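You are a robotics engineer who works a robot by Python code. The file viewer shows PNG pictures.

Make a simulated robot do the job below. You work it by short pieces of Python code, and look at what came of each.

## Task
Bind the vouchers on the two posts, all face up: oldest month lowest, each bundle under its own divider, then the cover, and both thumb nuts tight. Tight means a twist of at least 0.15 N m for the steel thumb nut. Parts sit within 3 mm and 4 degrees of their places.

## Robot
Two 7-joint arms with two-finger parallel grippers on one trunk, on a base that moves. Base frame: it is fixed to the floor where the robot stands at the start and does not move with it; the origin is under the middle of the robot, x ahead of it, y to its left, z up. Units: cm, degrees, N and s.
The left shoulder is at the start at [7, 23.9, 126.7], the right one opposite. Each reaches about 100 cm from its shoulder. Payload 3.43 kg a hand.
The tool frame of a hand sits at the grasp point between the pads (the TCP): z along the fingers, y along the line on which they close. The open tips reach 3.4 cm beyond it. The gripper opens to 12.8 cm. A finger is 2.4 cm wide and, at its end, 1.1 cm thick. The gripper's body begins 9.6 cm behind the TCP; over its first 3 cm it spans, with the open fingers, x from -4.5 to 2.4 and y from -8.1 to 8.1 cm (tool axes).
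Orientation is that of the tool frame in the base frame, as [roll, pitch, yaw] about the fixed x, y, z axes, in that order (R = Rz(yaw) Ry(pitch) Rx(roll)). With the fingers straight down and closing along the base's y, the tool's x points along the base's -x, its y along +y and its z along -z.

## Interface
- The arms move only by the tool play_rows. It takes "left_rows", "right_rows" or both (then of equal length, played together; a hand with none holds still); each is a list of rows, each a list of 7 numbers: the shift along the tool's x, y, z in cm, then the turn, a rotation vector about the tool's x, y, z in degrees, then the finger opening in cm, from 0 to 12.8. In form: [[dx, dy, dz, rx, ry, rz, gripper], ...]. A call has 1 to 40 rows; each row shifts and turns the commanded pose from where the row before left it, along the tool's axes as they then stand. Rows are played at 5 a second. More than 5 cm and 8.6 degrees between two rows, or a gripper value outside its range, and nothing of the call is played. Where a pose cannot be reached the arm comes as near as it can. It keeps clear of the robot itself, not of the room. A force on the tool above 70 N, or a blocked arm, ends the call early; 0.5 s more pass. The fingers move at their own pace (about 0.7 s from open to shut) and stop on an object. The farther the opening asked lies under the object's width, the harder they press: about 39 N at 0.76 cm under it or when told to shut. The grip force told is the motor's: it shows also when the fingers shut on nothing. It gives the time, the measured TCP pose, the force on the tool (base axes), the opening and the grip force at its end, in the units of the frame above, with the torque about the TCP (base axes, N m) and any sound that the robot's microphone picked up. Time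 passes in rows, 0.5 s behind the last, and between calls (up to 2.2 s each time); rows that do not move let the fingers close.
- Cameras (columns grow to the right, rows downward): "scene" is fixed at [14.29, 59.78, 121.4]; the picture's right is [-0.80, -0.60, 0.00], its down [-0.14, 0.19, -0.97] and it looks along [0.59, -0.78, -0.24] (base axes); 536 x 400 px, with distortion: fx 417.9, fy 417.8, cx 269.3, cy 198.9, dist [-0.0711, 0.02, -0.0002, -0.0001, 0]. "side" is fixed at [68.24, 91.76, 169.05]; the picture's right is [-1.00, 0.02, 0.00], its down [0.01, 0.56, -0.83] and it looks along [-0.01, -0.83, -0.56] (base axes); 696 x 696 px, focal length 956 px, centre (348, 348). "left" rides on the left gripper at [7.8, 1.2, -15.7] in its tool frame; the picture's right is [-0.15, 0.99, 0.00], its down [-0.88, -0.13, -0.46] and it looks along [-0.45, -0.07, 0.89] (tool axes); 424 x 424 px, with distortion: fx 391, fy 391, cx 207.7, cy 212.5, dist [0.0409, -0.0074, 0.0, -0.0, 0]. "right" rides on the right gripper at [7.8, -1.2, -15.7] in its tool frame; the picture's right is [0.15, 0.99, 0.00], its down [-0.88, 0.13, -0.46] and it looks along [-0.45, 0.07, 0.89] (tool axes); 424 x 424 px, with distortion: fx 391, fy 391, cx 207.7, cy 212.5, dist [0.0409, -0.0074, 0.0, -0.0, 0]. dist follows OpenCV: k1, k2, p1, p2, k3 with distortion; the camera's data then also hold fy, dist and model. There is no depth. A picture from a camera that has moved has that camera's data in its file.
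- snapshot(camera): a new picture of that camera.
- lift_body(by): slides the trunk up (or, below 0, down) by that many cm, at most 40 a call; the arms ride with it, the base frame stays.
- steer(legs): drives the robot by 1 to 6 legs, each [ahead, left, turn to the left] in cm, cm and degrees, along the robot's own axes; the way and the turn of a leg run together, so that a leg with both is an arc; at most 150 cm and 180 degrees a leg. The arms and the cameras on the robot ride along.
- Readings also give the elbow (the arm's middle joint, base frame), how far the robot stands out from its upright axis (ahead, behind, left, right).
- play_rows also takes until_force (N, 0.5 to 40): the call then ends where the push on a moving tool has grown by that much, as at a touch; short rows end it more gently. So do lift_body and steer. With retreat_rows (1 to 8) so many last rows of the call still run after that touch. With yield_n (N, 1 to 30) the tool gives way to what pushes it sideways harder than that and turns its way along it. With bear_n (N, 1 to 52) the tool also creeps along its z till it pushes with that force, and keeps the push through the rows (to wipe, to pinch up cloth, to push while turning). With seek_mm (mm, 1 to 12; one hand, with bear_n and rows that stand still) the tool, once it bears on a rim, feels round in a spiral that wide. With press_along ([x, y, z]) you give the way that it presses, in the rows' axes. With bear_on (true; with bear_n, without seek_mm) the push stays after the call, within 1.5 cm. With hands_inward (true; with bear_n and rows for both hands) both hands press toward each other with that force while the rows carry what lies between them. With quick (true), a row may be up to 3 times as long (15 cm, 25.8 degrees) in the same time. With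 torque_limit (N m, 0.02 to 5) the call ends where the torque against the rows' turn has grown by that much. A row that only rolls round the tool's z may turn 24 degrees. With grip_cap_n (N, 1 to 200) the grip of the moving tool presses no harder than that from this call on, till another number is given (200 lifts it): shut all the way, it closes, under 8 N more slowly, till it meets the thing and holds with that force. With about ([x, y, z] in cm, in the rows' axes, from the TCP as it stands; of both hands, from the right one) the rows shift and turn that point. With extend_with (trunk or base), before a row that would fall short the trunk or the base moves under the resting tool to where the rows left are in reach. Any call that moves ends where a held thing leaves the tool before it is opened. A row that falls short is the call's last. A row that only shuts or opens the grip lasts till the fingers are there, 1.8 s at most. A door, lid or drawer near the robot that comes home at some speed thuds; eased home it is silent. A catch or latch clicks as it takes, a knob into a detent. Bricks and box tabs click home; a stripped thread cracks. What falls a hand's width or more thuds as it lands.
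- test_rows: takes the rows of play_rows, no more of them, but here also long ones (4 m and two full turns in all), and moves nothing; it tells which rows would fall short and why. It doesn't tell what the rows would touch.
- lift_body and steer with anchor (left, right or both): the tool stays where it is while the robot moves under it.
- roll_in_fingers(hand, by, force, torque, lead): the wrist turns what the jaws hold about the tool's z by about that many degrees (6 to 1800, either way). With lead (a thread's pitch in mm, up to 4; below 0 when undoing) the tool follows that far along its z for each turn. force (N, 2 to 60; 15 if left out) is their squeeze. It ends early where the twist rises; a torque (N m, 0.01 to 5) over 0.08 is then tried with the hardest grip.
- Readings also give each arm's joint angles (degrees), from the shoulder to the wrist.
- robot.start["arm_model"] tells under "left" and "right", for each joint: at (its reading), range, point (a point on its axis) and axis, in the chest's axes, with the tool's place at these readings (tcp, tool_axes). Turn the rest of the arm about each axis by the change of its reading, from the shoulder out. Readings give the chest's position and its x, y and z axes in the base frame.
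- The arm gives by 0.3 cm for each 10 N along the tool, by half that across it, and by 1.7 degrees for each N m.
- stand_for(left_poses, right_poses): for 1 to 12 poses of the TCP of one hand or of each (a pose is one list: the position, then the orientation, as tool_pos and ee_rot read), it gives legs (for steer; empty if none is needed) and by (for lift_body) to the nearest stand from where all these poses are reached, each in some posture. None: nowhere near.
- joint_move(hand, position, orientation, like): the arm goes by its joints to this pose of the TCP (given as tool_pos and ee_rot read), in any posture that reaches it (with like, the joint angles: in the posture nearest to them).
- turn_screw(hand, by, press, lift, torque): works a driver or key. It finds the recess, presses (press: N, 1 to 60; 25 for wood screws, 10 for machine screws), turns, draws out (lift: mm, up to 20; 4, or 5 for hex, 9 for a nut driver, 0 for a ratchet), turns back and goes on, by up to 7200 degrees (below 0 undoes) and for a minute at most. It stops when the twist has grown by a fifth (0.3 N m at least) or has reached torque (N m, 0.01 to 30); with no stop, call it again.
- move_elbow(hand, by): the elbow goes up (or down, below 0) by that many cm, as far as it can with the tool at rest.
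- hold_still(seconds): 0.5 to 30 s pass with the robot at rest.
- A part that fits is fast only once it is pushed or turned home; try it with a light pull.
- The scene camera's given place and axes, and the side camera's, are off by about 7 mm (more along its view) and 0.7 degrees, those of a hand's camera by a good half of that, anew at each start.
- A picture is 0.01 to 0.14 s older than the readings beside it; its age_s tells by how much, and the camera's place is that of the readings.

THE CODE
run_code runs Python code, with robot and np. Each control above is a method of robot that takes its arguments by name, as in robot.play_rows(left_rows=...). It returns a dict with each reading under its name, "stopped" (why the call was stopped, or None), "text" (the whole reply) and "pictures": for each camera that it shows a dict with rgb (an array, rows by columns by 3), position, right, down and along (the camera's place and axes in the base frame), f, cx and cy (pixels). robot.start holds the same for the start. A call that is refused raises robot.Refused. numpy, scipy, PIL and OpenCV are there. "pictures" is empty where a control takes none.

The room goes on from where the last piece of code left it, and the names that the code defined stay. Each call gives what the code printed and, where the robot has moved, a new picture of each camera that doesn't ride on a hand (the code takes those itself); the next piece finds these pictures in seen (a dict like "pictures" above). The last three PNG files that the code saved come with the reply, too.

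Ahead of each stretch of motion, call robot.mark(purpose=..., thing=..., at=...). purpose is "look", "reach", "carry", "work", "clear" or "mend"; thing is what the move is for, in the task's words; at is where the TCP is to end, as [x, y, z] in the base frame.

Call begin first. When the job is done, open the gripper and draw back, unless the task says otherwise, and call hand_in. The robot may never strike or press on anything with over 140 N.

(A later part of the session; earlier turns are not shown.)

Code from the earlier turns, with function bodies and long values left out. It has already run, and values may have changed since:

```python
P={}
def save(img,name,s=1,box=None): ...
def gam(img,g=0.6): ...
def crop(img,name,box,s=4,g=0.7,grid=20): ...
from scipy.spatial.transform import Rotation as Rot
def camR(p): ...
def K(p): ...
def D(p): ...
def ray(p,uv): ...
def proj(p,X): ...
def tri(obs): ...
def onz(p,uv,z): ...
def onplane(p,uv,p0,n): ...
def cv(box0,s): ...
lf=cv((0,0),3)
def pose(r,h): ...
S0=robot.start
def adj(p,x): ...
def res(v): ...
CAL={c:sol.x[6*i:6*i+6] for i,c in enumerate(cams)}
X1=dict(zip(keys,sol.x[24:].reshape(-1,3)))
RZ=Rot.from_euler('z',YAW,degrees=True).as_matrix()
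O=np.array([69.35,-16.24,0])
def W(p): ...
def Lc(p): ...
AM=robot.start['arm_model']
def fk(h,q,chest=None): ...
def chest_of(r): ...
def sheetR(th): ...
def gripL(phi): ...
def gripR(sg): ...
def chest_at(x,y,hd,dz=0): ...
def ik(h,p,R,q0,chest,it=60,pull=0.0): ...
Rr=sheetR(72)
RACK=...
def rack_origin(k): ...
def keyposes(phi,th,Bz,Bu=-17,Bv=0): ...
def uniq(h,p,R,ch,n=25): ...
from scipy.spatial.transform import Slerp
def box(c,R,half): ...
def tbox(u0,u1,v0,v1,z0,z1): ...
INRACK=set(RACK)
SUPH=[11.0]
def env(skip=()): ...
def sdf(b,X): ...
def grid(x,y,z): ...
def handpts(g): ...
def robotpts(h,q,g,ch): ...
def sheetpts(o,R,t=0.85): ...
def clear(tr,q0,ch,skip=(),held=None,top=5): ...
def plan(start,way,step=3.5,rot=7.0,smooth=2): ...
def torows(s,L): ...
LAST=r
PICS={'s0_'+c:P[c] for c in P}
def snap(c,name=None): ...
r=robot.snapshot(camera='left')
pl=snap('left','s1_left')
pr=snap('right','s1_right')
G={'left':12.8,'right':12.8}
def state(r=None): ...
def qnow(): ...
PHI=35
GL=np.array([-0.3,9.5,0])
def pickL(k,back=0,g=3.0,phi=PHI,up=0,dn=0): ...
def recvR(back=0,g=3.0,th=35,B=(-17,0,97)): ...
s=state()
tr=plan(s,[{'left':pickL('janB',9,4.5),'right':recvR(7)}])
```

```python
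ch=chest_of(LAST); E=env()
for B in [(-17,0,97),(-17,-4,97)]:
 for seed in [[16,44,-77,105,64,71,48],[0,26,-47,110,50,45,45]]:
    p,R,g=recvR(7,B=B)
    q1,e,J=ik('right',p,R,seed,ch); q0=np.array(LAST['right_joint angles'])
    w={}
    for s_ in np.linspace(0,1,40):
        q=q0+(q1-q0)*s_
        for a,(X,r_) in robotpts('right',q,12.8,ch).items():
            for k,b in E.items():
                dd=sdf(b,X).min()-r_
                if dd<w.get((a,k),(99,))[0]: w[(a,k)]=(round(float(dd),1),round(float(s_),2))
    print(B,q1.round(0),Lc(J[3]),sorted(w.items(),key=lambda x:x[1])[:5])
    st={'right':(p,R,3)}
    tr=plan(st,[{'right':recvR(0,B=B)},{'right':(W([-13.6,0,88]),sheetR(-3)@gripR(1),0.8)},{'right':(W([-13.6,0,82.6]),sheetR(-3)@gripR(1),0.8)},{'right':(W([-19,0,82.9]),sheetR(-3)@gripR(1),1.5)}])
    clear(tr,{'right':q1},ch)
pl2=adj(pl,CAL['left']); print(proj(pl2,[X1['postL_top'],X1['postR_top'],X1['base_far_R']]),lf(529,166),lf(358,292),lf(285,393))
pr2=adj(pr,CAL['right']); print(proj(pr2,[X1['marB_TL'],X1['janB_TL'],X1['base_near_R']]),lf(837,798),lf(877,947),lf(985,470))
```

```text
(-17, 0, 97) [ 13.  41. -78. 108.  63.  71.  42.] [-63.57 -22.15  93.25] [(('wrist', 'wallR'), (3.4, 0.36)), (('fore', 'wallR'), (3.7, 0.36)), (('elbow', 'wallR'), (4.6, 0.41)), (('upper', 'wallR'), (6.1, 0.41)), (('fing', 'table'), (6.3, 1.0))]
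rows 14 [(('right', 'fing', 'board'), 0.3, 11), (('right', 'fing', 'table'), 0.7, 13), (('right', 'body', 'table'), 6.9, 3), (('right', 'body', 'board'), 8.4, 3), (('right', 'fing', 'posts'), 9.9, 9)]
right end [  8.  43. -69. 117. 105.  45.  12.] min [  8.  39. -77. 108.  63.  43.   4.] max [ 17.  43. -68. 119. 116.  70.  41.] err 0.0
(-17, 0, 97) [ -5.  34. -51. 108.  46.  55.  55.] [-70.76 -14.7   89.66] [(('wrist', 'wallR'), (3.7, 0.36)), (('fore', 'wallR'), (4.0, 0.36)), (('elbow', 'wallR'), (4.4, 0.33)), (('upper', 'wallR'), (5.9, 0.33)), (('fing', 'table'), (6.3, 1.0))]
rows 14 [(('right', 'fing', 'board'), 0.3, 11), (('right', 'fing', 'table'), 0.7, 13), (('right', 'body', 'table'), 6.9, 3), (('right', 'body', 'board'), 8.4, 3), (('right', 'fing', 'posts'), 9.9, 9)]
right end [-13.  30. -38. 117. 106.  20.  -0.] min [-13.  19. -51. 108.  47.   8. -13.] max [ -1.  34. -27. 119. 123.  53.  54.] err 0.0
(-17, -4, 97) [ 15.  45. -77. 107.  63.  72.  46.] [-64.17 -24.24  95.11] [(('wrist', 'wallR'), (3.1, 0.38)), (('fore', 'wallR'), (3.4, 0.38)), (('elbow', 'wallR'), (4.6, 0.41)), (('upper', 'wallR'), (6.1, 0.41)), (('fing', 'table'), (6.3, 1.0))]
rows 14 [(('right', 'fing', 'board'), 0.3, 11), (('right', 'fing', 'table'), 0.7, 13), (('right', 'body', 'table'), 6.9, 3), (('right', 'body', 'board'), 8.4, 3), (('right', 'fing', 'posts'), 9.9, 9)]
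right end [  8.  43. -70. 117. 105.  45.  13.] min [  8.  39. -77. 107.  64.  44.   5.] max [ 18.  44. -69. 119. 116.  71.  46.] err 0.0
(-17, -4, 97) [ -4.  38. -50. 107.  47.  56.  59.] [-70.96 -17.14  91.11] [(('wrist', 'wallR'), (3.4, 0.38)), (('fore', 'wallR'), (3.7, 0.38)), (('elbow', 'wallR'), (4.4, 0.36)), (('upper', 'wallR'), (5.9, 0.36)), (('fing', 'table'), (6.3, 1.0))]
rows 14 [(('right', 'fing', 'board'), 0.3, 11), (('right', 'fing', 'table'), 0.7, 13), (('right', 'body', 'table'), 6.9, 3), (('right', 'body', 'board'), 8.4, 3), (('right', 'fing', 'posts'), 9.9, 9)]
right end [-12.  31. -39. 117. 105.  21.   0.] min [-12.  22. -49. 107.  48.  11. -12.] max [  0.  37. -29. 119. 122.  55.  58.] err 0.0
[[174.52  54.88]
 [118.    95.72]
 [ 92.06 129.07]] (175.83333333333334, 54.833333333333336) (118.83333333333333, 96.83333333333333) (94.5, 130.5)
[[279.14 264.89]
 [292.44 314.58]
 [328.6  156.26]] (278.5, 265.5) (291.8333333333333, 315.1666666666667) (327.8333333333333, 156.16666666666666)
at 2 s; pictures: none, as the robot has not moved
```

```python
print(Lc(onz(pr2,lf(428,172),0)),Lc(onz(pr2,lf(372,10),0)))
s=state(); q0=np.array(LAST['right_joint angles']); p,R,g=recvR(7)
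q1,e,J=ik('right',p,R,[16,44,-77,105,64,71,48],ch)
def jcheck(h,q0,q1,g):
    w={}
    for s_ in np.linspace(0,1,40):
        q=q0+(q1-q0)*s_
        for a,(X,r_) in robotpts(h,q,g,ch).items():
            for k,b in env().items():
                dd=sdf(b,X).min()-r_
                if dd<w.get((a,k),(99,))[0]: w[(a,k)]=(round(float(dd),1),round(float(s_),2))
    print(sorted(w.items(),key=lambda x:x[1])[:4])
for f,pp in [(0.3,[-24,-10,116]),(0.4,[-20,-10,114])]:
    Rm=fk('right',q0+(q1-q0)*f,ch)[1]
    tr=plan(s,[{'left':pickL('janB',10,6),'right':(W(pp),Rm,3.0)}])
    qq=clear(tr,qnow(),ch)
    print(robot.test_rows(left_rows=torows(s['left'],tr['left']),right_rows=torows(s['right'],tr['right']))['text'])
    jcheck('right',qq['right'],q1,3)
```

```text
[-31.04 -47.74   0.  ] [-47.   -47.74   0.  ]
rows 21 [(('left', 'fing', 'febB'), 3.7, 20), (('right', 'elbow', 'wallR'), 5.2, 20), (('left', 'fing', 'janB'), 5.6, 20), (('right', 'upper', 'wallR'), 6.7, 20), (('left', 'fore', 'janD'), 6.8, 20)]
left end [ 75.  14. -82.  78. -84.  36.  -3.] min [  75.   11.  -82.   63.  -85.   36. -115.] max [ 97.  14. -76.  78. -70. 102.  -3.] err 0.0
right end [-44. 124.  27. 113.  -1.  57. -94.] min [ -44.  124.   24.  106.  -54.   57. -143.] max [-17. 132.  27. 116.  -1.  78. -94.] err 0.0
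every row is in reach
[(('wrist', 'wallR'), (3.0, 0.28)), (('fore', 'wallR'), (3.3, 0.31)), (('elbow', 'wallR'), (3.7, 0.23)), (('upper', 'wallR'), (5.2, 0.23))]
rows 22 [(('left', 'fing', 'febB'), 3.7, 21), (('right', 'elbow', 'wallR'), 4.3, 21), (('left', 'fing', 'janB'), 5.6, 21), (('right', 'upper', 'wallR'), 5.8, 21), (('right', 'fore', 'wallR'), 6.1, 20)]
left end [ 75.  14. -83.  78. -84.  36.  -3.] min [  75.   11.  -83.   63.  -85.   36. -115.] max [ 97.  14. -77.  78. -69. 102.  -3.] err 0.0
right end [-58. 127.  27. 106.  23.  63. -90.] min [ -58.  127.   24.   95.  -54.   63. -143.] max [-17. 136.  28. 116.  23.  85. -90.] err 0.0
every row is in reach
[(('wrist', 'wallR'), (1.3, 0.28)), (('fore', 'wallR'), (1.6, 0.26)), (('cam', 'wallR'), (2.3, 0.33)), (('elbow', 'wallR'), (3.0, 0.18))]
at 2 s; pictures: scene, side
```

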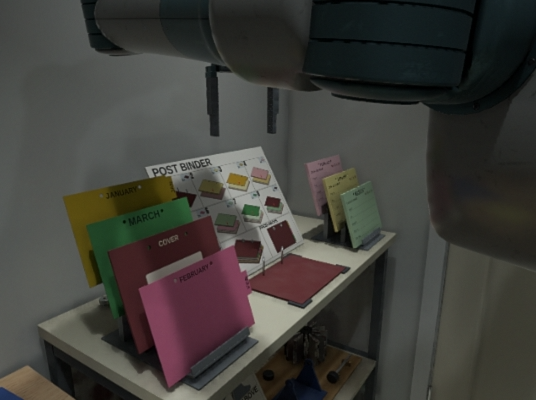

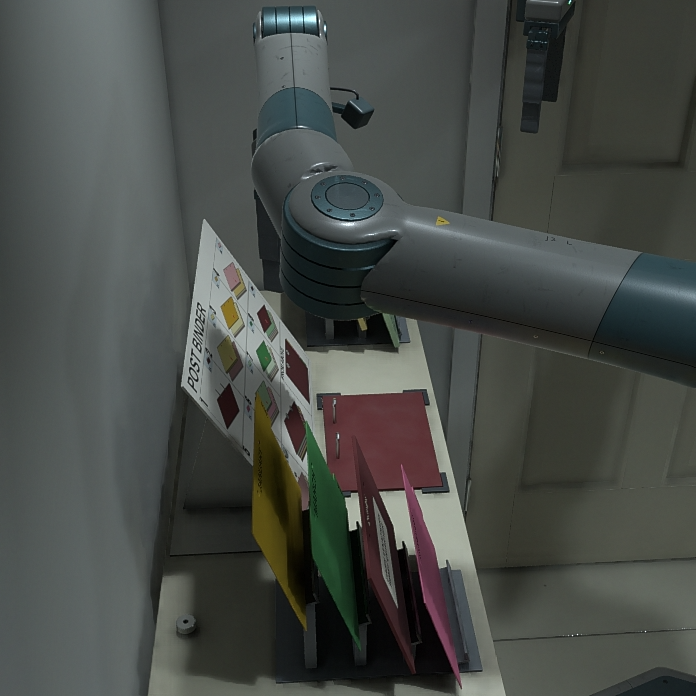

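```python
def brief(r,hs=('left','right')):
    print('t',r['time_s'],'stopped',r['stopped'],'chest z',r['chest position'][2],[ (k,r[k]) for k in r if 'sound' in k or 'heard' in k])
    for h in hs:
        if h+'_tool_pos' in r: print(' ',h,Lc(r[h+'_tool_pos']),'F',r[h+'_ft_force'],'T',r[h+'_torque'],'gap',r[h+'_finger_gap'],r[h+'_gripper_force'],'q',np.round(r[h+'_joint angles']),'elb',Lc(r[h+'_elbow']).round(0))
def run(tr,s=None,**kw):
    global LAST
    s=s or state()
    r=robot.play_rows(**{h+'_rows':torows(s[h],tr[h]) for h in tr},**kw)
    LAST={**LAST,**r}
    brief(r,tuple(tr))
    for h in tr:
        G[h]=tr[h][-1][2]; p,R=pose(LAST,h)
        print('  err',h,RZ.T@(p-tr[h][-1][0]),RZ.T@Rot.from_matrix(R@tr[h][-1][1].T).as_rotvec(degrees=True))
    return r
def eul(R): return [float(x) for x in Rot.from_matrix(R).as_euler('xyz',degrees=True)]
def mark(purpose,thing,p): robot.mark(purpose=purpose,thing=thing,at=[round(float(x),1) for x in p])
p,R,g=recvR(7)
mark('reach','January bundle',p)
r=robot.joint_move(hand='right',position=[float(x) for x in p],orientation=eul(R),like=[float(x) for x in q1])
LAST=r; print(r['text'])
if r['stopped'] is None:
    tr=plan(state(),[{'left':pickL('janB',9,6),'right':recvR(7,3.5)}])
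    mark('reach','January bundle',pickL('janB')[0])
    r=run(tr)
    pl=snap('left','s2_left'); crop(pl['rgb'],'a.png',(0,0,424,340),3)
```

```text
Traceback (most recent call last):
  File "code15", line 20, in <module>
    r=robot.joint_move(hand='right',position=[float(x) for x in p],orientation=eul(R),like=[float(x) for x in q1])
Refused: it found no way there; nothing moved
at 2 s; pictures: scene, side
```

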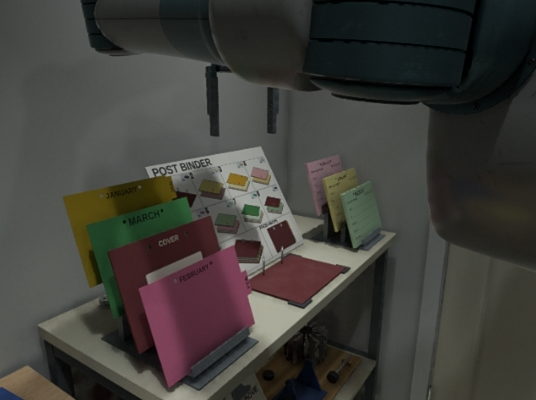

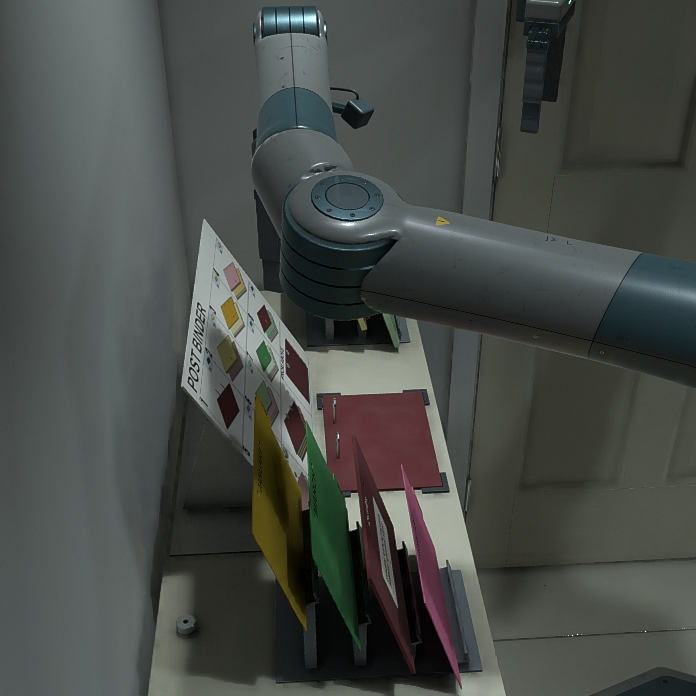

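```python
s=state(); q0=np.array(LAST['right_joint angles']); p,R,g=recvR(7)
w0=fk('right',q0,ch)[2][5]; w1=fk('right',q1,ch)[2][5]; print(Lc(w0),Lc(w1),Lc(fk('right',q0,ch)[2][1]))
wm=W([-27,-14,116]); N=30; L=[]
ss=np.linspace(0,1,N+1); ss=0.6*ss+0.4*(3*ss**2-2*ss**3)
t0,R0=fk('right',q0,ch)[:2]
for x in ss[1:]:
    q=q0+(q1-q0)*x; wd=(1-x)**2*w0+2*x*(1-x)*wm+x*x*w1
    for _ in range(10):
        t,Rt,J,A=fk('right',q,ch); Jm=np.cross(A[:4],J[5]-J[:4]).T
        q[:4]+=np.degrees(np.linalg.pinv(Jm)@(wd-J[5]))
    t,Rt,J,A=fk('right',q,ch)
    L.append((t+(1-x)*(s['right'][0]-t0),Rt,12.8+(3.5-12.8)*x))
L[-1]=(p,R,3.5)
tr=plan(s,[{'left':pickL('janB',9,6),'n':N-2}]); tr['right']=L
clear(tr,qnow(),ch,top=8)
rr=np.array(torows(s['right'],L)); print(np.linalg.norm(rr[:,:3],axis=1).max(),np.linalg.norm(rr[:,3:6],axis=1).max())
print(np.array([Lc(x[0]) for x in L[::3]]))
print(robot.test_rows(left_rows=torows(s['left'],tr['left']),right_rows=torows(s['right'],tr['right']))['text'])
```

```text
[-31.87 -24.79 146.75] [-42.06  -0.    79.44] [-60.65   4.81 126.58]
rows 30 [(('right', 'fing', 'wallR'), 0.2, 10), (('right', 'elbow', 'wallR'), 2.1, 11), (('left', 'fing', 'febB'), 2.8, 29), (('right', 'upper', 'wallR'), 3.6, 11), (('left', 'fing', 'janB'), 4.7, 29), (('left', 'fing', 'febB_sup'), 6.5, 29), (('left', 'body', 'sign'), 7.0, 24), (('left', 'fore', 'janD'), 7.0, 29)]
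left end [ 76.  13. -85.  77. -82.  35.  -4.] min [  76.   10.  -85.   62.  -85.   35. -116.] max [ 97.  14. -78.  77. -68. 102.  -4.] err 0.0
right end [  35.   40. -109.  108.   75.   90.   34.] min [ -41.   40. -110.  108.  -52.  -29. -140.] max [ 91. 140.  26. 144.  75.  95.  34.] err 46.23
12.206410024655078 150.57625357133838
[[-32.4  -23.52 121.59]
 [-36.3  -18.09 117.87]
 [-40.25 -10.79 115.25]
 [-41.7   -0.36 116.56]
 [-42.44   4.17 126.7 ]
 [-42.45   1.   128.31]
 [-38.05  -1.12 125.42]
 [-31.92  -2.39 118.79]
 [-26.72  -2.27 109.23]
 [-23.66  -1.05  99.02]]
right hand would fall short: row 11, 12, 17, 18, 19, 20, 21, 22, 23, 24, 25, 26, 27, 28, 29, 30 (row 11: joint 4 at its end (1 is at the shoulder); short by 10.0 cm and 122.0 degrees; another posture of the arm reaches the last pose; with extend_with the robot looks for a place from which the rows are in reach)
at 2 s; pictures: scene, side
```

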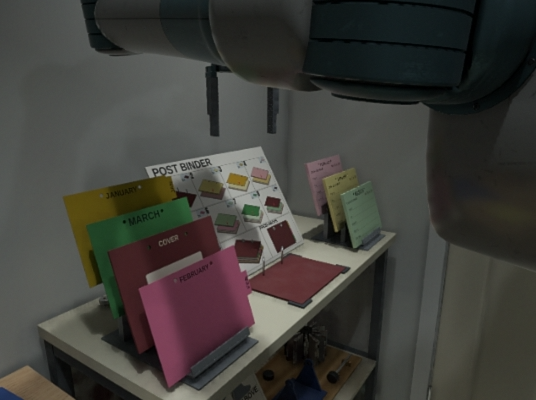

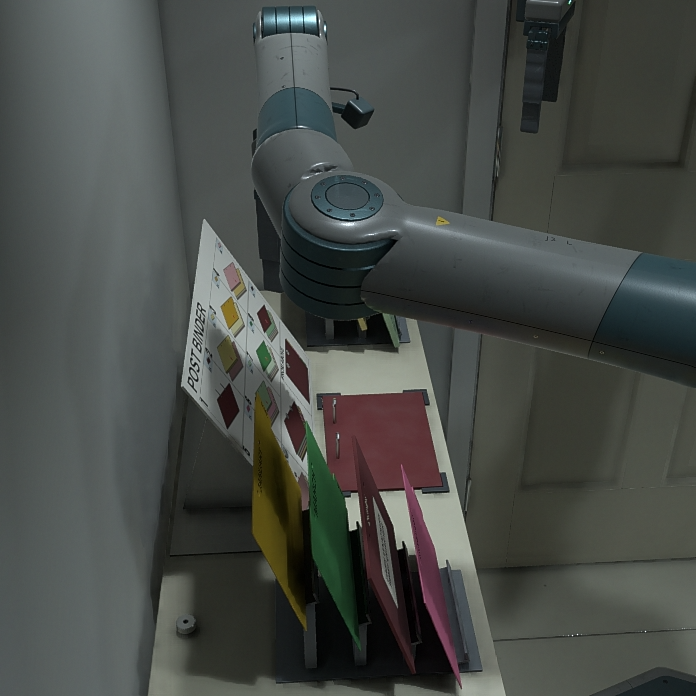

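```python
def bowpath(bow,N=30):
    L=[]; ss=np.linspace(0,1,N+1); ss=0.6*ss+0.4*(3*ss**2-2*ss**3)
    for x in ss[1:]:
        t,Rt,J,A=fk('right',q0+(q1-q0)*x,ch)
        L.append((t+(1-x)*(s['right'][0]-t0)+RZ@np.array(bow)*np.sin(np.pi*x),Rt,12.8+(3.5-12.8)*x))
    L[-1]=recvR(7,3.5); return L
for bow in [(0,0,0),(5,6,0),(8,12,0)]:
    tr['right']=L=bowpath(bow)
    clear(tr,qnow(),ch,top=6)
    rr=np.array(torows(s['right'],L)); print(np.linalg.norm(rr[:,:3],axis=1).max(),np.linalg.norm(rr[:,3:6],axis=1).max())
    print(np.array([np.r_[Lc(x[0]),Lc(x[0]-23.6*x[1][:,2])] for x in L[::3]]).round(0))
    print(robot.test_rows(left_rows=torows(s['left'],tr['left']),right_rows=torows(s['right'],tr['right']))['text'])
```

```text
rows 30 [(('right', 'elbow', 'wallR'), 2.1, 16), (('left', 'fing', 'febB'), 2.8, 29), (('right', 'wrist', 'wallR'), 3.3, 10), (('right', 'fore', 'wallR'), 3.6, 10), (('right', 'upper', 'wallR'), 3.6, 16), (('left', 'fing', 'janB'), 4.7, 29)]
left end [ 76.  13. -85.  77. -82.  35.  -4.] min [  76.   10.  -85.   62.  -85.   35. -116.] max [ 97.  14. -78.  77. -68. 102.  -4.] err 0.0
right end [-66. 147.  26. 126.  53. 115. -30.] min [ -66.   96.   -9.  112.  -52.   73. -140.] max [-10. 147.  26. 126.  61. 115. -29.] err 50.15
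2.321224635833422 13.87250798125559
[[-32. -25. 122. -32. -27. 145.]
 [-35. -24. 119. -35. -32. 141.]
 [-38. -21. 116. -39. -36. 134.]
 [-39. -19. 114. -42. -39. 125.]
 [-38. -16. 112. -44. -39. 114.]
 [-36. -15. 111. -45. -35. 103.]
 [-33. -14. 108. -45. -29.  94.]
 [-30. -12. 104. -44. -21.  87.]
 [-27.  -8.  99. -43. -12.  83.]
 [-24.  -3.  95. -42.  -4.  80.]]
right hand would fall short: row 18, 19, 20, 21, 22, 23, 24, 25, 26, 27, 28, 29, 30 (row 18: joint 1 at its end (1 is at the shoulder); short by 1.5 cm and 16.0 degrees; another posture of the arm reaches the last pose; with extend_with the robot looks for a place from which the rows are in reach)
rows 30 [(('right', 'elbow', 'wallR'), 2.2, 14), (('left', 'fing', 'febB'), 2.8, 29), (('right', 'upper', 'wallR'), 3.7, 14), (('left', 'fing', 'janB'), 4.7, 29), (('right', 'fore', 'wallR'), 4.9, 12), (('left', 'fing', 'febB_sup'), 6.5, 29)]
left end [ 76.  13. -85.  77. -82.  35.  -4.] min [  76.   10.  -85.   62.  -85.   35. -116.] max [ 97.  14. -78.  77. -68. 102.  -4.] err 0.0
right end [-66. 147.  27. 126.  53. 115. -30.] min [ -66.  108.    4.  117.  -52.   62. -139.] max [-16. 147.  27. 126.  63. 115. -30.] err 50.25
1.836794278083422 13.87250798125559
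[[-32. -24. 122. -32. -26. 145.]
 [-34. -22. 119. -34. -30. 141.]
 [-35. -18. 116. -36. -33. 134.]
 [-34. -14. 114. -38. -34. 125.]
 [-33. -10. 112. -40. -33. 114.]
 [-31.  -9. 111. -40. -29. 103.]
 [-29.  -9. 108. -41. -24.  94.]
 [-27.  -8. 104. -41. -17.  87.]
 [-25.  -6.  99. -41.  -9.  83.]
 [-23.  -2.  95. -42.  -3.  80.]]
right hand would fall short: row 17, 18, 19, 20, 21, 22, 23, 24, 25, 26, 27, 28, 29, 30 (row 17: joint 1 at its end (1 is at the shoulder); short by 0.9 cm and 12.0 degrees; another posture of the arm reaches the last pose; with extend_with the robot looks for a place from which the rows are in reach)
rows 30 [(('right', 'elbow', 'wallR'), 2.2, 13), (('left', 'fing', 'febB'), 2.8, 29), (('right', 'upper', 'wallR'), 3.7, 13), (('left', 'fing', 'janB'), 4.7, 29), (('left', 'fing', 'febB_sup'), 6.5, 29), (('right', 'fore', 'wallR'), 6.7, 12)]
left end [ 76.  13. -85.  77. -82.  35.  -4.] min [  76.   10.  -85.   62.  -85.   35. -116.] max [ 97.  14. -78.  77. -68. 102.  -4.] err 0.0
right end [-66. 147.  27. 126.  53. 115. -31.] min [ -66.  113.    6.  117.  -52.   51. -139.] max [-17. 147.  27. 126.  63. 115. -31.] err 50.37
2.149342250550154 13.87250798125559
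[[-32. -24. 122. -32. -26. 145.]
 [-33. -20. 119. -33. -28. 141.]
 [-33. -14. 116. -34. -29. 134.]
 [-32.  -9. 114. -36. -29. 125.]
 [-30.  -5. 112. -37. -27. 114.]
 [-28.  -3. 111. -37. -23. 103.]
 [-26.  -3. 108. -38. -18.  94.]
 [-25.  -4. 104. -39. -13.  87.]
 [-23.  -3.  99. -40.  -7.  83.]
 [-23.  -2.  95. -41.  -2.  80.]]
right hand would fall short: row 16, 17, 18, 19, 20, 21, 22, 23, 24, 25, 26, 27, 28, 29, 30 (row 16: joint 1 at its end (1 is at the shoulder); short by 0.4 cm and 5.0 degrees; another posture of the arm reaches the last pose; with extend_with the robot looks for a place from which the rows are in reach)
at 2 s; pictures: scene, side
```

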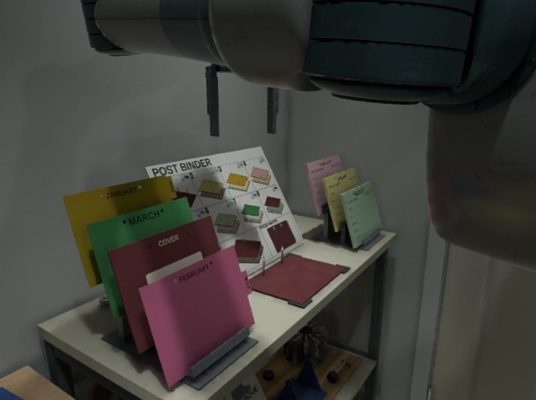

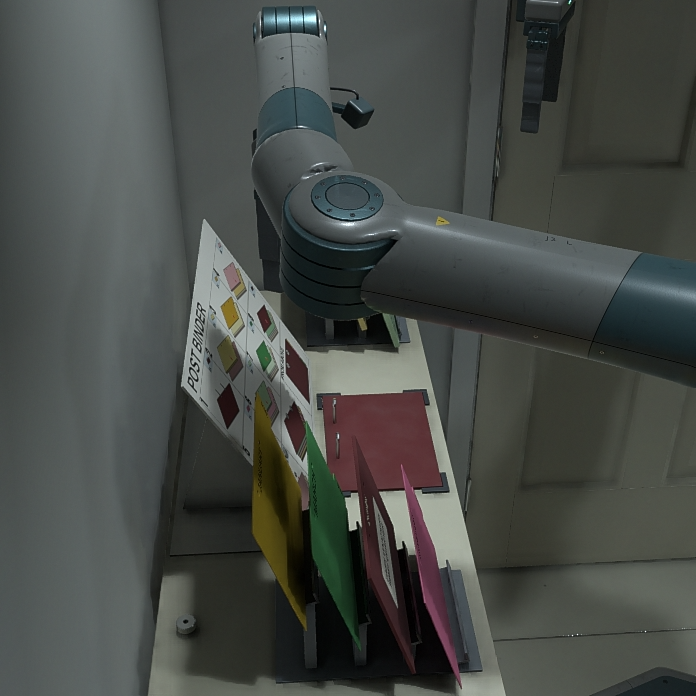

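```python
import time
def rodr(a,t):
    Kx=np.array([[0,-a[2],a[1]],[a[2],0,-a[0]],[-a[1],a[0],0]]); return np.eye(3)+np.sin(t)*Kx+(1-np.cos(t))*Kx@Kx
_M={}
for h in AM:
    m=AM[h]; ax=np.array(m['axis'],float); ax/=np.linalg.norm(ax,axis=1)[:,None]
    u_,_,vt_=np.linalg.svd(np.array(m['tool_axes']).T)
    _M[h]=(np.array(m['point'],float),ax,np.array(m['at']),np.array(m['tcp']),u_@vt_)
def fk(h,q,chest=None):
    pts,ax,at,tc,ta=_M[h]; R=np.eye(3); t=np.zeros(3); J=np.zeros((7,3));A=np.zeros((7,3)); d=np.radians(np.array(q)-at)
    for i in range(7):
        p=R@pts[i]+t; a=R@ax[i]; J[i]=p;A[i]=a; Ri=rodr(a,d[i]); R=Ri@R; t=Ri@(t-p)+p
    tcp=R@tc+t; Rt=R@ta
    if chest is not None:
        c,Rc=chest; return c+Rc@tcp,Rc@Rt,c+J@Rc.T,A@Rc.T
    return tcp,Rt,J,A
def sim(h,L,q):
    Q=[];Js=[];es=[]
    for p,R,g in L:
        q,e,J=ik(h,p,R,q,ch,it=3,pull=0.5); Q.append(q);Js.append(J);es.append(e)
        if e>2: return None
    return np.array(Q),np.array(Js),max(es)
rng=np.random.default_rng(1); t_=time.time(); good=[]; cnt=0
end=recvR(7,3.5); Rmid=Slerp([0,1],Rot.from_matrix([s['right'][1],end[1]]))(0.5); Rj=Rot.from_matrix(fk('right',(q0+q1)/2,ch)[1])
while time.time()-t_<40:
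    cnt+=1
    Rv=(Rot.from_rotvec(rng.normal(0,0.5,3))*(Rmid if cnt%2 else Rj)).as_matrix()
    wv=W([rng.uniform(-45,-22),rng.uniform(-22,8),rng.uniform(100,130)])
    via=(wv+23.6*Rv[:,2],Rv,8)
    L=plan(s,[{'right':via},{'right':end}],smooth=0)['right']
    o=sim('right',L,q0)
    if o and o[2]<0.3 and o[0][:,3].max()<141 and o[0][-1,1]<80:
        good.append((len(L),via,o[0][-1],((o[1][:,3]-O)@RZ)[:,1].min(),o[0].min(0),o[0].max(0)))
print(cnt,len(good))
for gd in sorted([x for x in good if x[2][5]>0],key=lambda x:x[0])[:12]: print(gd[0],Lc(gd[1][0]).round(0),gd[2].round(0),round(gd[3],1),gd[4].round(0),gd[5].round(0))
```

```text
3397 2
at 2 s; pictures: none, as the robot has not moved
```

```python
t_=time.time(); good=[]; cnt=0
while time.time()-t_<45:
    cnt+=1
    qv=np.array([rng.uniform(-25,5),90,0,rng.uniform(115,139),rng.uniform(-30,60),rng.uniform(20,90),rng.uniform(-140,-20)])
    qv[2]=-qv[0]+rng.uniform(-55,10)
    t,Rv,J,A=fk('right',qv,ch); via=(t,Rv,8)
    L=plan(s,[{'right':via},{'right':end}],smooth=0)['right']
    o=sim('right',L,q0)
    if o and o[2]<0.3 and o[0][:,3].max()<141 and o[0][-1,1]<80:
        good.append((len(L),via,o[0][-1],((o[1][:,3]-O)@RZ)[:,1].min(),o[0].min(0),o[0].max(0),qv))
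print(cnt,len(good))
gg=sorted([x for x in good if x[4][5]>15],key=lambda x:x[0])
for gd in gg[:15]: print(gd[0],Lc(gd[1][0]).round(0),gd[6].round(0),gd[2].round(0),round(gd[3],1),gd[4].round(0),gd[5].round(0))
```

```text
2314 13
at 2 s; pictures: none, as the robot has not moved
```

```python
for gd in good: print(gd[0],Lc(gd[1][0]).round(0),gd[6].round(0),gd[2].round(0),round(gd[3],1),gd[4].round(0),gd[5].round(0))
L=plan(s,[{'right':end}],smooth=0)['right']; q=q0
for p,R,g in L:
    q,e,J=ik('right',p,R,q,ch,it=8,pull=0.5); print(q.round(0),Lc(J[3]).round(0),Lc(J[5]).round(0),round(e,1))
```

```text
30 [-21. -27. 127.] [ -24.   90.   29.  116.  -21.   29. -103.] [  -9.   31.  -44.  108. -141.  -50. -119.] -35.7 [ -20.   31.  -44.  104. -141.  -50. -143.] [  -8.  128.   24.  139.  -21.   76. -101.]
42 [-26. -24. 104.] [ -4.  90. -24. 116.  -2.  27. -84.] [ -11.   29.  -41.  108. -144.  -49. -116.] -36.5 [ -35.   29.  -41.  103. -144.  -49. -141.] [-11. 129.  23. 137.  -1.  76. -85.]
40 [-23. -21. 115.] [-14.  90.   1. 123.  -4.  24. -83.] [ -10.   30.  -42.  108. -143.  -49. -118.] -36.1 [ -30.   30.  -42.  103. -143.  -49. -142.] [ -9. 129.  23. 141.  -1.  76. -84.]
30 [-21. -27. 126.] [  -4.   90.    8.  119.  -28.   23. -104.] [  -7.   32.  -47.  108. -137.  -52. -122.] -35.6 [ -18.   32.  -47.  106. -137.  -52. -143.] [  -3.  127.   24.  139.  -28.   75. -102.]
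32 [-28. -16. 113.] [ -24.   90.   11.  124.  -21.   39. -100.] [  -7.   32.  -47.  108. -138.  -52. -122.] -36.0 [ -26.   32.  -47.  108. -138.  -52. -142.] [ -7. 129.  23. 141. -19.  75. -96.]
31 [-29. -16. 101.] [ -21.   90.  -13.  126.   -3.   21. -138.] [ -10.   30.  -43.  108. -142.  -50. -119.] -36.0 [ -29.   30.  -43.  108. -142.  -50. -141.] [-10. 128.  23. 135. -38.  74. -99.]
30 [-21. -25. 131.] [ -19.   90.   28.  121.  -25.   21. -101.] [  -7.   33.  -48.  108. -137.  -53. -123.] -35.5 [ -17.   33.  -48.  106. -137.  -53. -143.] [ -1. 127.  25. 141. -24.  76. -99.]
30 [-29. -20. 118.] [ -17.   90.   15.  116.  -22.   56. -100.] [ -12.   27.  -38.  108. -148.  -47. -114.] -35.7 [ -24.   27.  -38.  108. -148.  -47. -143.] [-10. 128.  23. 140. -18.  76. -89.]
36 [-28. -22. 103.] [  1.  90. -27. 117. -18.  32. -92.] [  -8.   31.  -45.  108. -140.  -51. -121.] -36.3 [ -33.   31.  -45.  108. -140.  -51. -141.] [ -8. 129.  23. 137. -17.  75. -89.]
34 [-34. -13.  99.] [   3.   90.  -36.  125.  -27.   34. -104.] [  -8.   31.  -45.  108. -140.  -51. -121.] -36.3 [ -39.   31.  -45.  108. -140.  -51. -141.] [  -8.  129.   22.  139.  -29.   75. -103.]
32 [-31. -20. 100.] [  -9.   90.  -18.  117.  -27.   37. -107.] [  -9.   31.  -44.  108. -141.  -51. -120.] -36.2 [ -34.   31.  -44.  108. -141.  -51. -141.] [  -9.  128.   22.  135.  -27.   75. -102.]
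33 [-28. -16. 108.] [  4.  90. -22. 124. -26.  35. -99.] [  -6.   34.  -50.  108. -135.  -54. -124.] -36.1 [ -27.   34.  -50.  108. -135.  -54. -141.] [ -6. 129.  23. 140. -24.  75. -95.]
34 [-29. -20. 100.] [ -0.  90. -28. 122. -29.  25. -91.] [  -7.   33.  -48.  108. -137.  -53. -123.] -36.2 [ -32.   33.  -48.  108. -137.  -53. -141.] [ -7. 129.  22. 137. -28.  75. -92.]
[ -15.  125.   23.  120.  -56.   71. -141.] [-66. -30. 151.] [-33. -25. 145.] 0.0
[ -15.  121.   22.  124.  -58.   66. -137.] [-68. -32. 148.] [-35. -25. 143.] 0.0
[ -14.  117.   21.  127.  -61.   60. -133.] [-69. -33. 146.] [-37. -25. 141.] 0.0
[ -13.  112.   19.  131.  -65.   55. -130.] [-71. -34. 143.] [-39. -25. 138.] 0.0
[ -12.  107.   17.  134.  -70.   50. -125.] [-72. -35. 139.] [-40. -25. 135.] 0.0
[ -10.  102.   14.  137.  -77.   45. -121.] [-74. -35. 135.] [-42. -24. 132.] 0.0
[  -9.   95.   11.  140.  -86.   42. -116.] [-75. -36. 130.] [-43. -24. 129.] 0.0
[  -9.   85.   10.  143.  -94.   43. -112.] [-76. -35. 123.] [-45. -23. 126.] 0.0
[ -11.   76.   10.  144. -102.   43. -110.] [-77. -34. 116.] [-46. -22. 122.] 0.4
[ -14.   68.   10.  144. -109.   40. -110.] [-78. -31. 111.] [-46. -21. 118.] 1.4
[ -17.   61.    7.  144. -115.   36. -112.] [-79. -28. 106.] [-47. -20. 114.] 1.6
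[ -19.   54.    5.  144. -119.   31. -115.] [-80. -25. 102.] [-48. -18. 110.] 0.7
[ -21.   48.    1.  143. -120.   23. -120.] [-81. -21.  99.] [-48. -16. 106.] 0.0
[ -22.   45.   -5.  140. -120.   14. -126.] [-81. -19.  97.] [-48. -14. 102.] 0.0
[ -22.   45.  -13.  136. -120.    2. -131.] [-81. -19.  97.] [-48. -12.  98.] 0.0
[ -19.   46.  -24.  132. -121.  -12. -133.] [-79. -19.  96.] [-47. -10.  94.] 0.0
[ -15.   44.  -33.  127. -126.  -24. -130.] [-78. -19.  95.] [-46.  -8.  90.] 0.0
[ -12.   41.  -39.  121. -131.  -34. -127.] [-76. -17.  93.] [-45.  -5.  86.] 0.0
[ -10.   37.  -43.  115. -135.  -43. -124.] [-74. -15.  91.] [-44.  -3.  83.] 0.0
[  -8.   32.  -46.  108. -138.  -52. -122.] [-72. -13.  89.] [-42.   0.  79.] 0.0
at 2 s; pictures: none, as the robot has not moved
```

```python
GR=gripR(-1)
def recvR(back=0,g=3.0,th=35,B=(-17,0,97)):
    R=sheetR(th)@GR; return (W(B)-back*R[:,2],R,g)
Rp=sheetR(35)@gripR(1); sl=Slerp([0,1],Rot.from_matrix([s['right'][1],Rp])); pe=recvR(7)[0]
def mk(bow,N=32):
    L=[]; ss=np.linspace(0,1,N+1); ss=0.7*ss+0.3*(3*ss**2-2*ss**3)
    for x in ss[1:]:
        L.append((s['right'][0]*(1-x)+pe*x+RZ@np.array(bow)*np.sin(np.pi*x),sl(x).as_matrix()@Rot.from_euler('z',SG*180*x,degrees=True).as_matrix(),12.8+(3.5-12.8)*x))
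    return L
tr=plan(s,[{'left':pickL('janB',9,6),'n':30}])
for SG in (1,-1):
    tr['right']=L=mk((5,-2,0))
    qq=clear(tr,qnow(),ch,top=6)
    rr=np.array(torows(s['right'],L)); print(SG,np.linalg.norm(rr[:,:3],axis=1).max(),np.linalg.norm(rr[:,3:6],axis=1).max())
    ext=[recvR(0),(W([-13.6,0,88]),sheetR(-3)@GR,0.8),(W([-13.6,0,82.6]),sheetR(-3)@GR,0.8),(W([-19,0,82.9]),sheetR(-3)@GR,1.5)]
    print(robot.test_rows(right_rows=torows(s['right'],L+ext))['text'])
```

```text
rows 32 [(('right', 'elbow', 'wallR'), 2.2, 18), (('left', 'fing', 'febB'), 2.8, 31), (('right', 'upper', 'wallR'), 3.7, 18), (('left', 'fing', 'janB'), 4.7, 31), (('left', 'fing', 'febB_sup'), 6.5, 31), (('left', 'body', 'sign'), 7.0, 26)]
left end [ 76.  13. -85.  77. -82.  34.  -4.] min [  76.   10.  -85.   62.  -85.   34. -116.] max [ 97.  14. -78.  77. -68. 102.  -4.] err 0.0
right end [ -66.  147.   26.  126. -128. -115.  -30.] min [ -66.  114.   -4.  118. -128. -115. -139.] max [-16. 147.  26. 139. -55.  73. -13.] err 50.26
1 1.4346992193487804 9.041212317493711
right hand would fall short: row 21, 22, 23, 24, 25, 26, 27, 28, 29, 30, 31, 32, 33, 34, 35, 36 (row 21: joint 1 at its end (1 is at the shoulder); short by 1.3 cm and 7.0 degrees; another posture of the arm reaches the last pose; with extend_with the robot looks for a place from which the rows are in reach)
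rows 32 [(('right', 'cam', 'wallR'), -3.8, 31), (('right', 'wrist', 'wallR'), -1.5, 31), (('right', 'fore', 'wallR'), 0.0, 31), (('right', 'flange', 'wallR'), 1.2, 31), (('right', 'elbow', 'wallR'), 2.6, 22), (('left', 'fing', 'febB'), 2.8, 31)]
left end [ 76.  13. -85.  77. -82.  34.  -4.] min [  76.   10.  -85.   62.  -85.   34. -116.] max [ 97.  14. -78.  77. -68. 102.  -4.] err 0.0
right end [-66. 147.  14.  67. -36. 115.  91.] min [ -66.   92.    2.   67. -164.    6. -172.] max [-17. 147.  70. 144. -36. 115.  91.] err 71.75
-1 1.4346721053955152 6.945525485519436
right hand would fall short: row 11, 12, 13, 14, 17, 18, 19, 20, 21, 22, 23, 24, 25, 26, 27, 28, 29, 30, 31, 32, 33, 34, 35, 36 (row 11: joint 1, 7 at its end (1 is at the shoulder); short by 0.6 cm and 4.0 degrees; another posture of the arm reaches the last pose; with extend_with the robot looks for a place from which the rows are in reach)
at 2 s; pictures: scene, side
```

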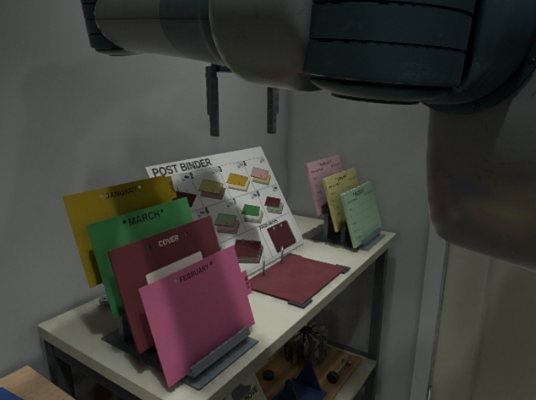

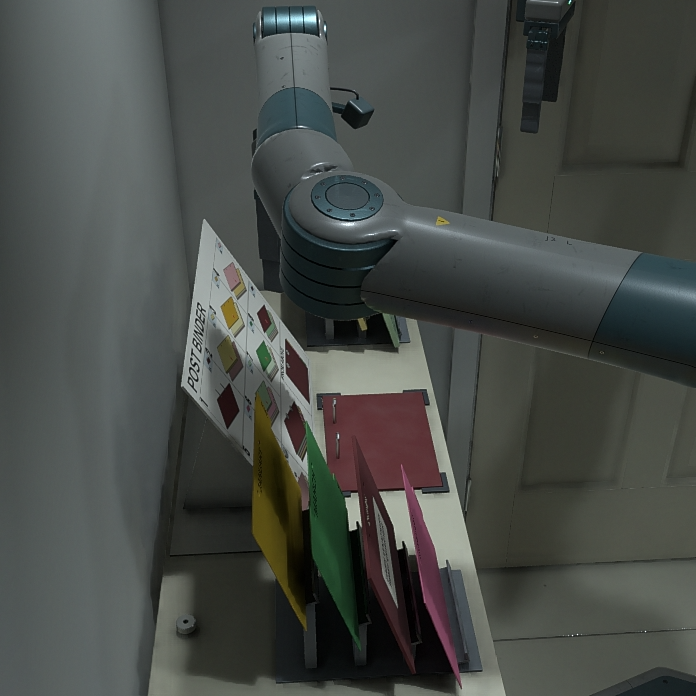

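```python
SG=1
def mk(bow,early=(0,0,0),N=35):
    L=[]; ss=np.linspace(0,1,N+1); ss=0.75*ss+0.25*(3*ss**2-2*ss**3)
    for x in ss[1:]:
        b=np.sin(np.pi*np.clip((x-0.3)/0.7,0,1)**0.8)**2
        e=np.sin(np.pi*np.clip(x/0.6,0,1))**2
        L.append((s['right'][0]*(1-x)+pe*x+RZ@(np.array(bow)*b+np.array(early)*e),sl(x).as_matrix()@Rot.from_euler('z',SG*180*x,degrees=True).as_matrix(),12.8+(3.5-12.8)*x))
    return L
for bow,early in [((3,0,0),(0,0,0)),((3,-1,0),(0,-3,0)),((4,-1,0),(0,-3,0)),((3,-2,0),(0,-5,0)),((4,-1,0),(1,-3,0)),((4,-1,0),(2,-3,0))]:
    L=mk(bow,early); print(bow,early)
    qq=clear({'right':L},{'right':q0},ch,top=3)
    rr=np.array(torows(s['right'],L)); print(np.linalg.norm(rr[:,:3],axis=1).max(),np.linalg.norm(rr[:,3:6],axis=1).max())
    print(robot.test_rows(right_rows=torows(s['right'],L+ext))['text'][:200])
```

```text
(3, 0, 0) (0, 0, 0)
rows 35 [(('right', 'elbow', 'wallR'), 2.1, 25), (('right', 'upper', 'wallR'), 3.6, 25), (('right', 'fing', 'wallR'), 6.9, 27)]
right end [ -66.  135.   18.  144. -164.  115.  172.] min [ -66.   94.   -3.  118. -164.   14. -139.] max [ -6. 145.  64. 144. -55. 115. 172.] err 54.38
1.4554126665657408 8.090113043091549
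right hand would fall short: row 23, 24, 25, 26, 27, 28, 29, 30, 31, 32, 33, 34, 35, 36, 37, 38, 39 (row 23: joint 1 at its end (1 is at the shoulder); short by 1.4 cm and 9.0 degrees; another posture
(3, -1, 0) (0, -3, 0)
rows 35 [(('right', 'elbow', 'wallR'), 2.1, 26), (('right', 'upper', 'wallR'), 3.6, 26), (('right', 'fing', 'wallR'), 7.2, 28)]
right end [ -66.  135.   18.  144. -164.  115.  172.] min [ -66.   93.   -7.  118. -164.   11. -139.] max [ -1. 141.  64. 144. -55. 115. 172.] err 54.36
1.6629278847863487 8.090113043091549
right hand would fall short: row 23, 24, 25, 26, 27, 28, 29, 30, 31, 32, 33, 34, 35, 36, 37, 38, 39 (row 23: joint 1 at its end (1 is at the shoulder); short by 1.3 cm and 7.0 degrees; another posture
(4, -1, 0) (0, -3, 0)
rows 35 [(('right', 'elbow', 'wallR'), 2.1, 27), (('right', 'upper', 'wallR'), 3.6, 27), (('right', 'fing', 'wallR'), 7.2, 29)]
right end [ -66.  135.   18.  144. -164.  115.  172.] min [ -66.   93.   -5.  118. -164.   11. -139.] max [ -1. 140.  68. 144. -55. 115. 172.] err 54.35
1.7397005288267287 8.090113043091549
right hand would fall short: row 23, 24, 25, 26, 27, 28, 29, 30, 31, 32, 33, 34, 35, 36, 37, 38, 39 (row 23: joint 1 at its end (1 is at the shoulder); short by 1.3 cm and 8.0 degrees; another posture
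(3, -2, 0) (0, -5, 0)
rows 35 [(('right', 'elbow', 'wallR'), 4.5, 15), (('right', 'upper', 'wallR'), 6.0, 15), (('right', 'fore', 'wallR'), 8.1, 11)]
right end [   0.   37.  -59.  108. -128.  -59.   50.] min [ -18.   37.  -59.  108. -128.  -59. -139.] max [  3. 128.  23. 140. -55.  73.  50.] err 0.0
1.7921253778684125 8.090113043091549
right hand would fall short: row 23, 24, 25, 26, 27, 28, 29, 30, 31, 32, 33, 34, 35, 36, 37, 38, 39 (row 23: joint 1 at its end (1 is at the shoulder); short by 1.1 cm and 6.0 degrees; another posture
(4, -1, 0) (1, -3, 0)
rows 35 [(('right', 'elbow', 'wallR'), 2.1, 27), (('right', 'upper', 'wallR'), 3.6, 27), (('right', 'fing', 'wallR'), 7.2, 29)]
right end [ -66.  135.   18.  144. -164.  115.  172.] min [ -66.   93.   -3.  118. -164.    7. -139.] max [ -7. 140.  68. 144. -55. 115. 172.] err 54.35
1.6596967795353463 8.090113043091549
right hand would fall short: row 23, 24, 25, 26, 27, 28, 29, 30, 31, 32, 33, 34, 35, 36, 37, 38, 39 (row 23: joint 1 at its end (1 is at the shoulder); short by 1.3 cm and 8.0 degrees; another posture
(4, -1, 0) (2, -3, 0)
rows 35 [(('right', 'elbow', 'wallR'), 2.2, 20), (('right', 'upper', 'wallR'), 3.7, 20), (('right', 'fore', 'wallR'), 9.1, 11)]
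right end [ -66.  147.   26.  125. -128. -115.  -31.] min [ -66.  110.   -8.  118. -128. -115. -139.] max [-11. 147.  26. 141. -55.  73. -16.] err 50.31
1.5928038454247906 8.090113043091549
right hand would fall short: row 23, 24, 25, 26, 27, 28, 29, 30, 31, 32, 33, 34, 35, 36, 37, 38, 39 (row 23: joint 1 at its end (1 is at the shoulder); short by 1.3 cm and 8.0 degrees; another posture
at 2 s; pictures: scene, side
```

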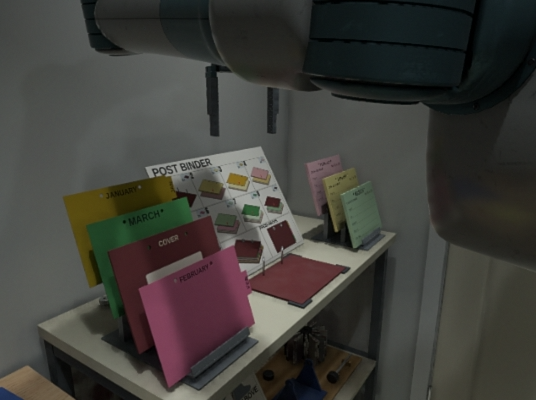

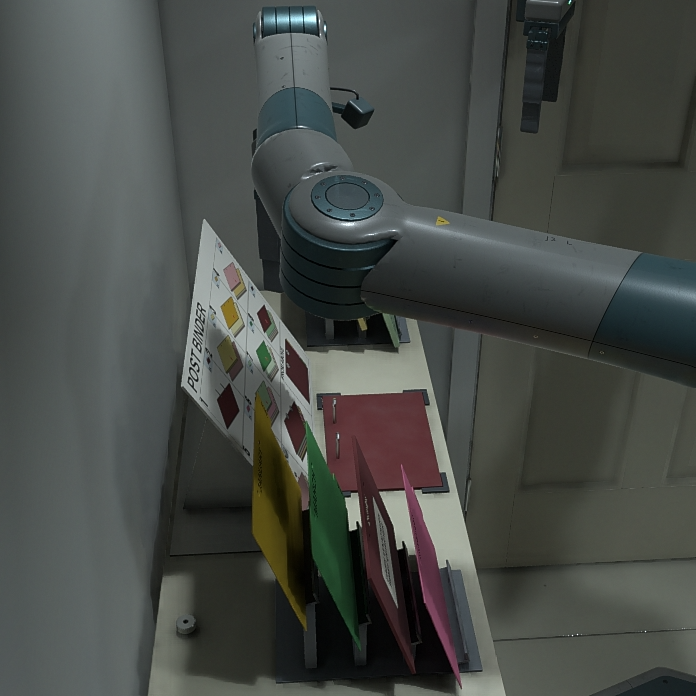

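```python
def mk(bow,early=(0,0,0),r0=0.0,N=35):
    L=[]; ss=np.linspace(0,1,N+1); ss=0.8*ss+0.2*(3*ss**2-2*ss**3)
    for x in ss[1:]:
        b=np.sin(np.pi*np.clip((x-0.3)/0.7,0,1)**0.8)**2
        e=np.sin(np.pi*np.clip(x/0.75,0,1))**2
        L.append((s['right'][0]*(1-x)+pe*x+RZ@(np.array(bow)*b+np.array(early)*e),sl(x).as_matrix()@Rot.from_euler('z',SG*180*(x**(1+r0)),degrees=True).as_matrix(),12.8+(3.5-12.8)*x))
    return L
for bow,early in [((2,-2,0),(-2,-5,0)),((2,-3,0),(-2,-7,0)),((2,-3,0),(-4,-7,0)),((2,-4,0),(-5,-9,0)),((0,-5,0),(-3,-7,0)),((2,-3,0),(0,-7,0))]:
    L=mk(bow,early); print(bow,early)
    qq=clear({'right':L},{'right':q0},ch,top=4)
    print(robot.test_rows(right_rows=torows(s['right'],L+ext))['text'][:200])
```

```text
(2, -2, 0) (-2, -5, 0)
rows 35 [(('right', 'elbow', 'wallR'), 2.1, 21), (('right', 'upper', 'wallR'), 3.6, 21), (('right', 'fore', 'wallR'), 8.6, 10), (('right', 'wrist', 'wallR'), 13.9, 11)]
right end [ -66.  147.   26.  126. -128. -115.  -31.] min [ -66.   98.  -32.  118. -128. -115. -139.] max [ 18. 147.  26. 139. -55.  73. -17.] err 50.31
right hand would fall short: row 23, 24, 25, 26, 27, 28, 29, 30, 31, 32, 33, 34, 35, 36, 37, 38, 39 (row 23: joint 1 at its end (1 is at the shoulder); short by 0.9 cm and 4.0 degrees; another posture
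(2, -3, 0) (-2, -7, 0)
rows 35 [(('right', 'elbow', 'wallR'), 4.6, 20), (('right', 'upper', 'wallR'), 6.1, 20), (('right', 'fore', 'wallR'), 7.9, 10), (('right', 'body', 'table'), 10.6, 34)]
right end [   6.   39.  -68.  108. -122.  -65.   45.] min [ -16.   39.  -68.  108. -122.  -65. -139.] max [ 22. 128.  22. 137. -55.  73.  45.] err 0.02
every row is in reach
(2, -3, 0) (-4, -7, 0)
rows 35 [(('right', 'elbow', 'wallR'), 3.4, 22), (('right', 'upper', 'wallR'), 4.9, 22), (('right', 'fore', 'wallR'), 8.2, 9), (('right', 'body', 'table'), 10.6, 34)]
right end [  26.   41.  -96.  108. -110.  -82.   37.] min [ -16.   41. -104.  108. -110.  -82. -139.] max [ 69. 128.  22. 137. -40.  73.  37.] err 0.05
every row is in reach
(2, -4, 0) (-5, -9, 0)
rows 35 [(('right', 'elbow', 'wallR'), 6.0, 18), (('right', 'upper', 'wallR'), 7.5, 18), (('right', 'fore', 'wallR'), 7.8, 8), (('right', 'wrist', 'wallR'), 9.5, 13)]
right end [ 151.  147. -147.  141.   -4.   28. -106.] min [ -16.   95. -147.  118.  -65.   -5. -139.] max [151. 147.  22. 144.  18.  73. -90.] err 48.22
right hand would fall short: row 21, 22, 23, 24, 25, 26, 27, 28, 29, 30, 31, 32, 33, 34, 35 (row 21: joint 3 at its end (1 is at the shoulder); short by 2.3 cm and 8.0 degrees; another posture of the 
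(0, -5, 0) (-3, -7, 0)
rows 35 [(('right', 'elbow', 'wallR'), 6.1, 9), (('right', 'upper', 'wallR'), 7.6, 9), (('right', 'fore', 'wallR'), 8.0, 9), (('right', 'wrist', 'wallR'), 11.1, 13)]
right end [ 151.  147. -147.  141.   -2.   29. -108.] min [ -16.   96. -147.  118.  -66.   -2. -139.] max [151. 147.  22. 144.  19.  73. -84.] err 48.46
right hand would fall short: row 21, 22, 23, 24, 25, 26, 27, 28, 29, 30, 31, 32, 33, 34, 35 (row 21: joint 3, 7 at its end (1 is at the shoulder); short by 1.1 cm and 4.0 degrees; another posture of t
(2, -3, 0) (0, -7, 0)
rows 35 [(('right', 'elbow', 'wallR'), 2.1, 21), (('right', 'upper', 'wallR'), 3.6, 21), (('right', 'fore', 'wallR'), 7.4, 13), (('right', 'wrist', 'wallR'), 11.7, 12)]
right end [ -66.  147.   26.  126. -128. -115.  -31.] min [ -66.   95.  -26.  118. -128. -115. -139.] max [ 11. 147.  26. 138. -55.  73. -16.] err 50.31
right hand would fall short: row 23, 24, 25, 26, 27, 28, 29, 30, 31, 32, 33, 34, 35, 36, 37, 38, 39 (row 23: joint 1 at its end (1 is at the shoulder); short by 0.6 cm and 2.0 degrees; another posture
at 2 s; pictures: scene, side
```

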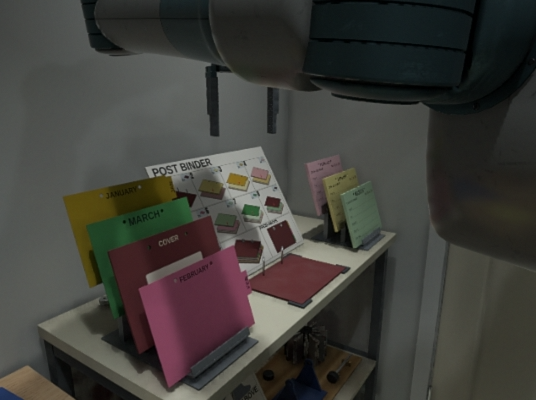

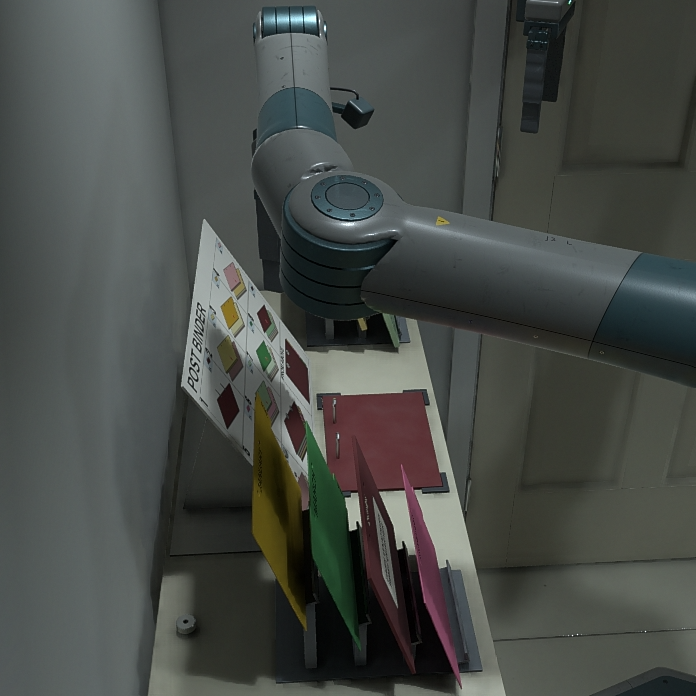

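```python
LR_=mk((2,-3,0),(-2.7,-7,0))
print(robot.test_rows(right_rows=torows(s['right'],LR_+ext))['text'][:200])
NA=23
tr=plan(s,[{'left':pickL('janB',9,6),'n':NA-2}]); tr['right']=LR_[:NA]
print(len(tr['left']))
clear(tr,qnow(),ch)
t=robot.test_rows(left_rows=torows(s['left'],tr['left']),right_rows=torows(s['right'],tr['right']))['text']; print(t)
if t.startswith('every'):
    mark('reach','January bundle',pickL('janB')[0])
    r=run(tr)
    pl=snap('left','s2_left'); crop(pl['rgb'],'a.png',(0,0,424,340),3)
```

```text
every row is in reach
23
rows 23 [(('left', 'fing', 'febB'), 2.8, 22), (('right', 'elbow', 'wallR'), 4.3, 21), (('left', 'fing', 'janB'), 4.7, 22), (('right', 'upper', 'wallR'), 5.8, 21), (('left', 'fing', 'febB_sup'), 6.5, 22)]
left end [ 75.  13. -83.  77. -84.  36.  -4.] min [  75.   10.  -83.   62.  -85.   36. -115.] max [ 97.  14. -77.  77. -70. 102.  -4.] err 0.0
right end [ 30.  80. -73. 137. -76. -25. -35.] min [ -16.   80.  -73.  118.  -76.  -25. -139.] max [ 38. 128.  22. 137. -51.  73. -35.] err 0.05
every row is in reach
t 8.8 stopped None chest z 126.57 []
  left [ -0.13 -15.88 102.25] F [0.8, 0.0, -0.4] T [0.01, 0.01, -0.01] gap 6.01 0.0 q [ 72.  13. -77.  78. -90.  40.  -2.] elb [ -1.  37. 114.]
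  right [-24.01 -11.31 102.93] F [-0.9, 0.3, 0.1] T [-0.01, 0.01, -0.05] gap 6.55 0.0 q [ 42.  81. -87. 138. -76. -28. -36.] elb [-72. -36. 119.]
  err left [ 0.03  0.1  -0.1 ] [ 0.06 -0.2   0.04]
  err right [0.04 0.33 0.13] [-0.12  0.02  0.04]
at 9 s; pictures: scene, side, a.png
```

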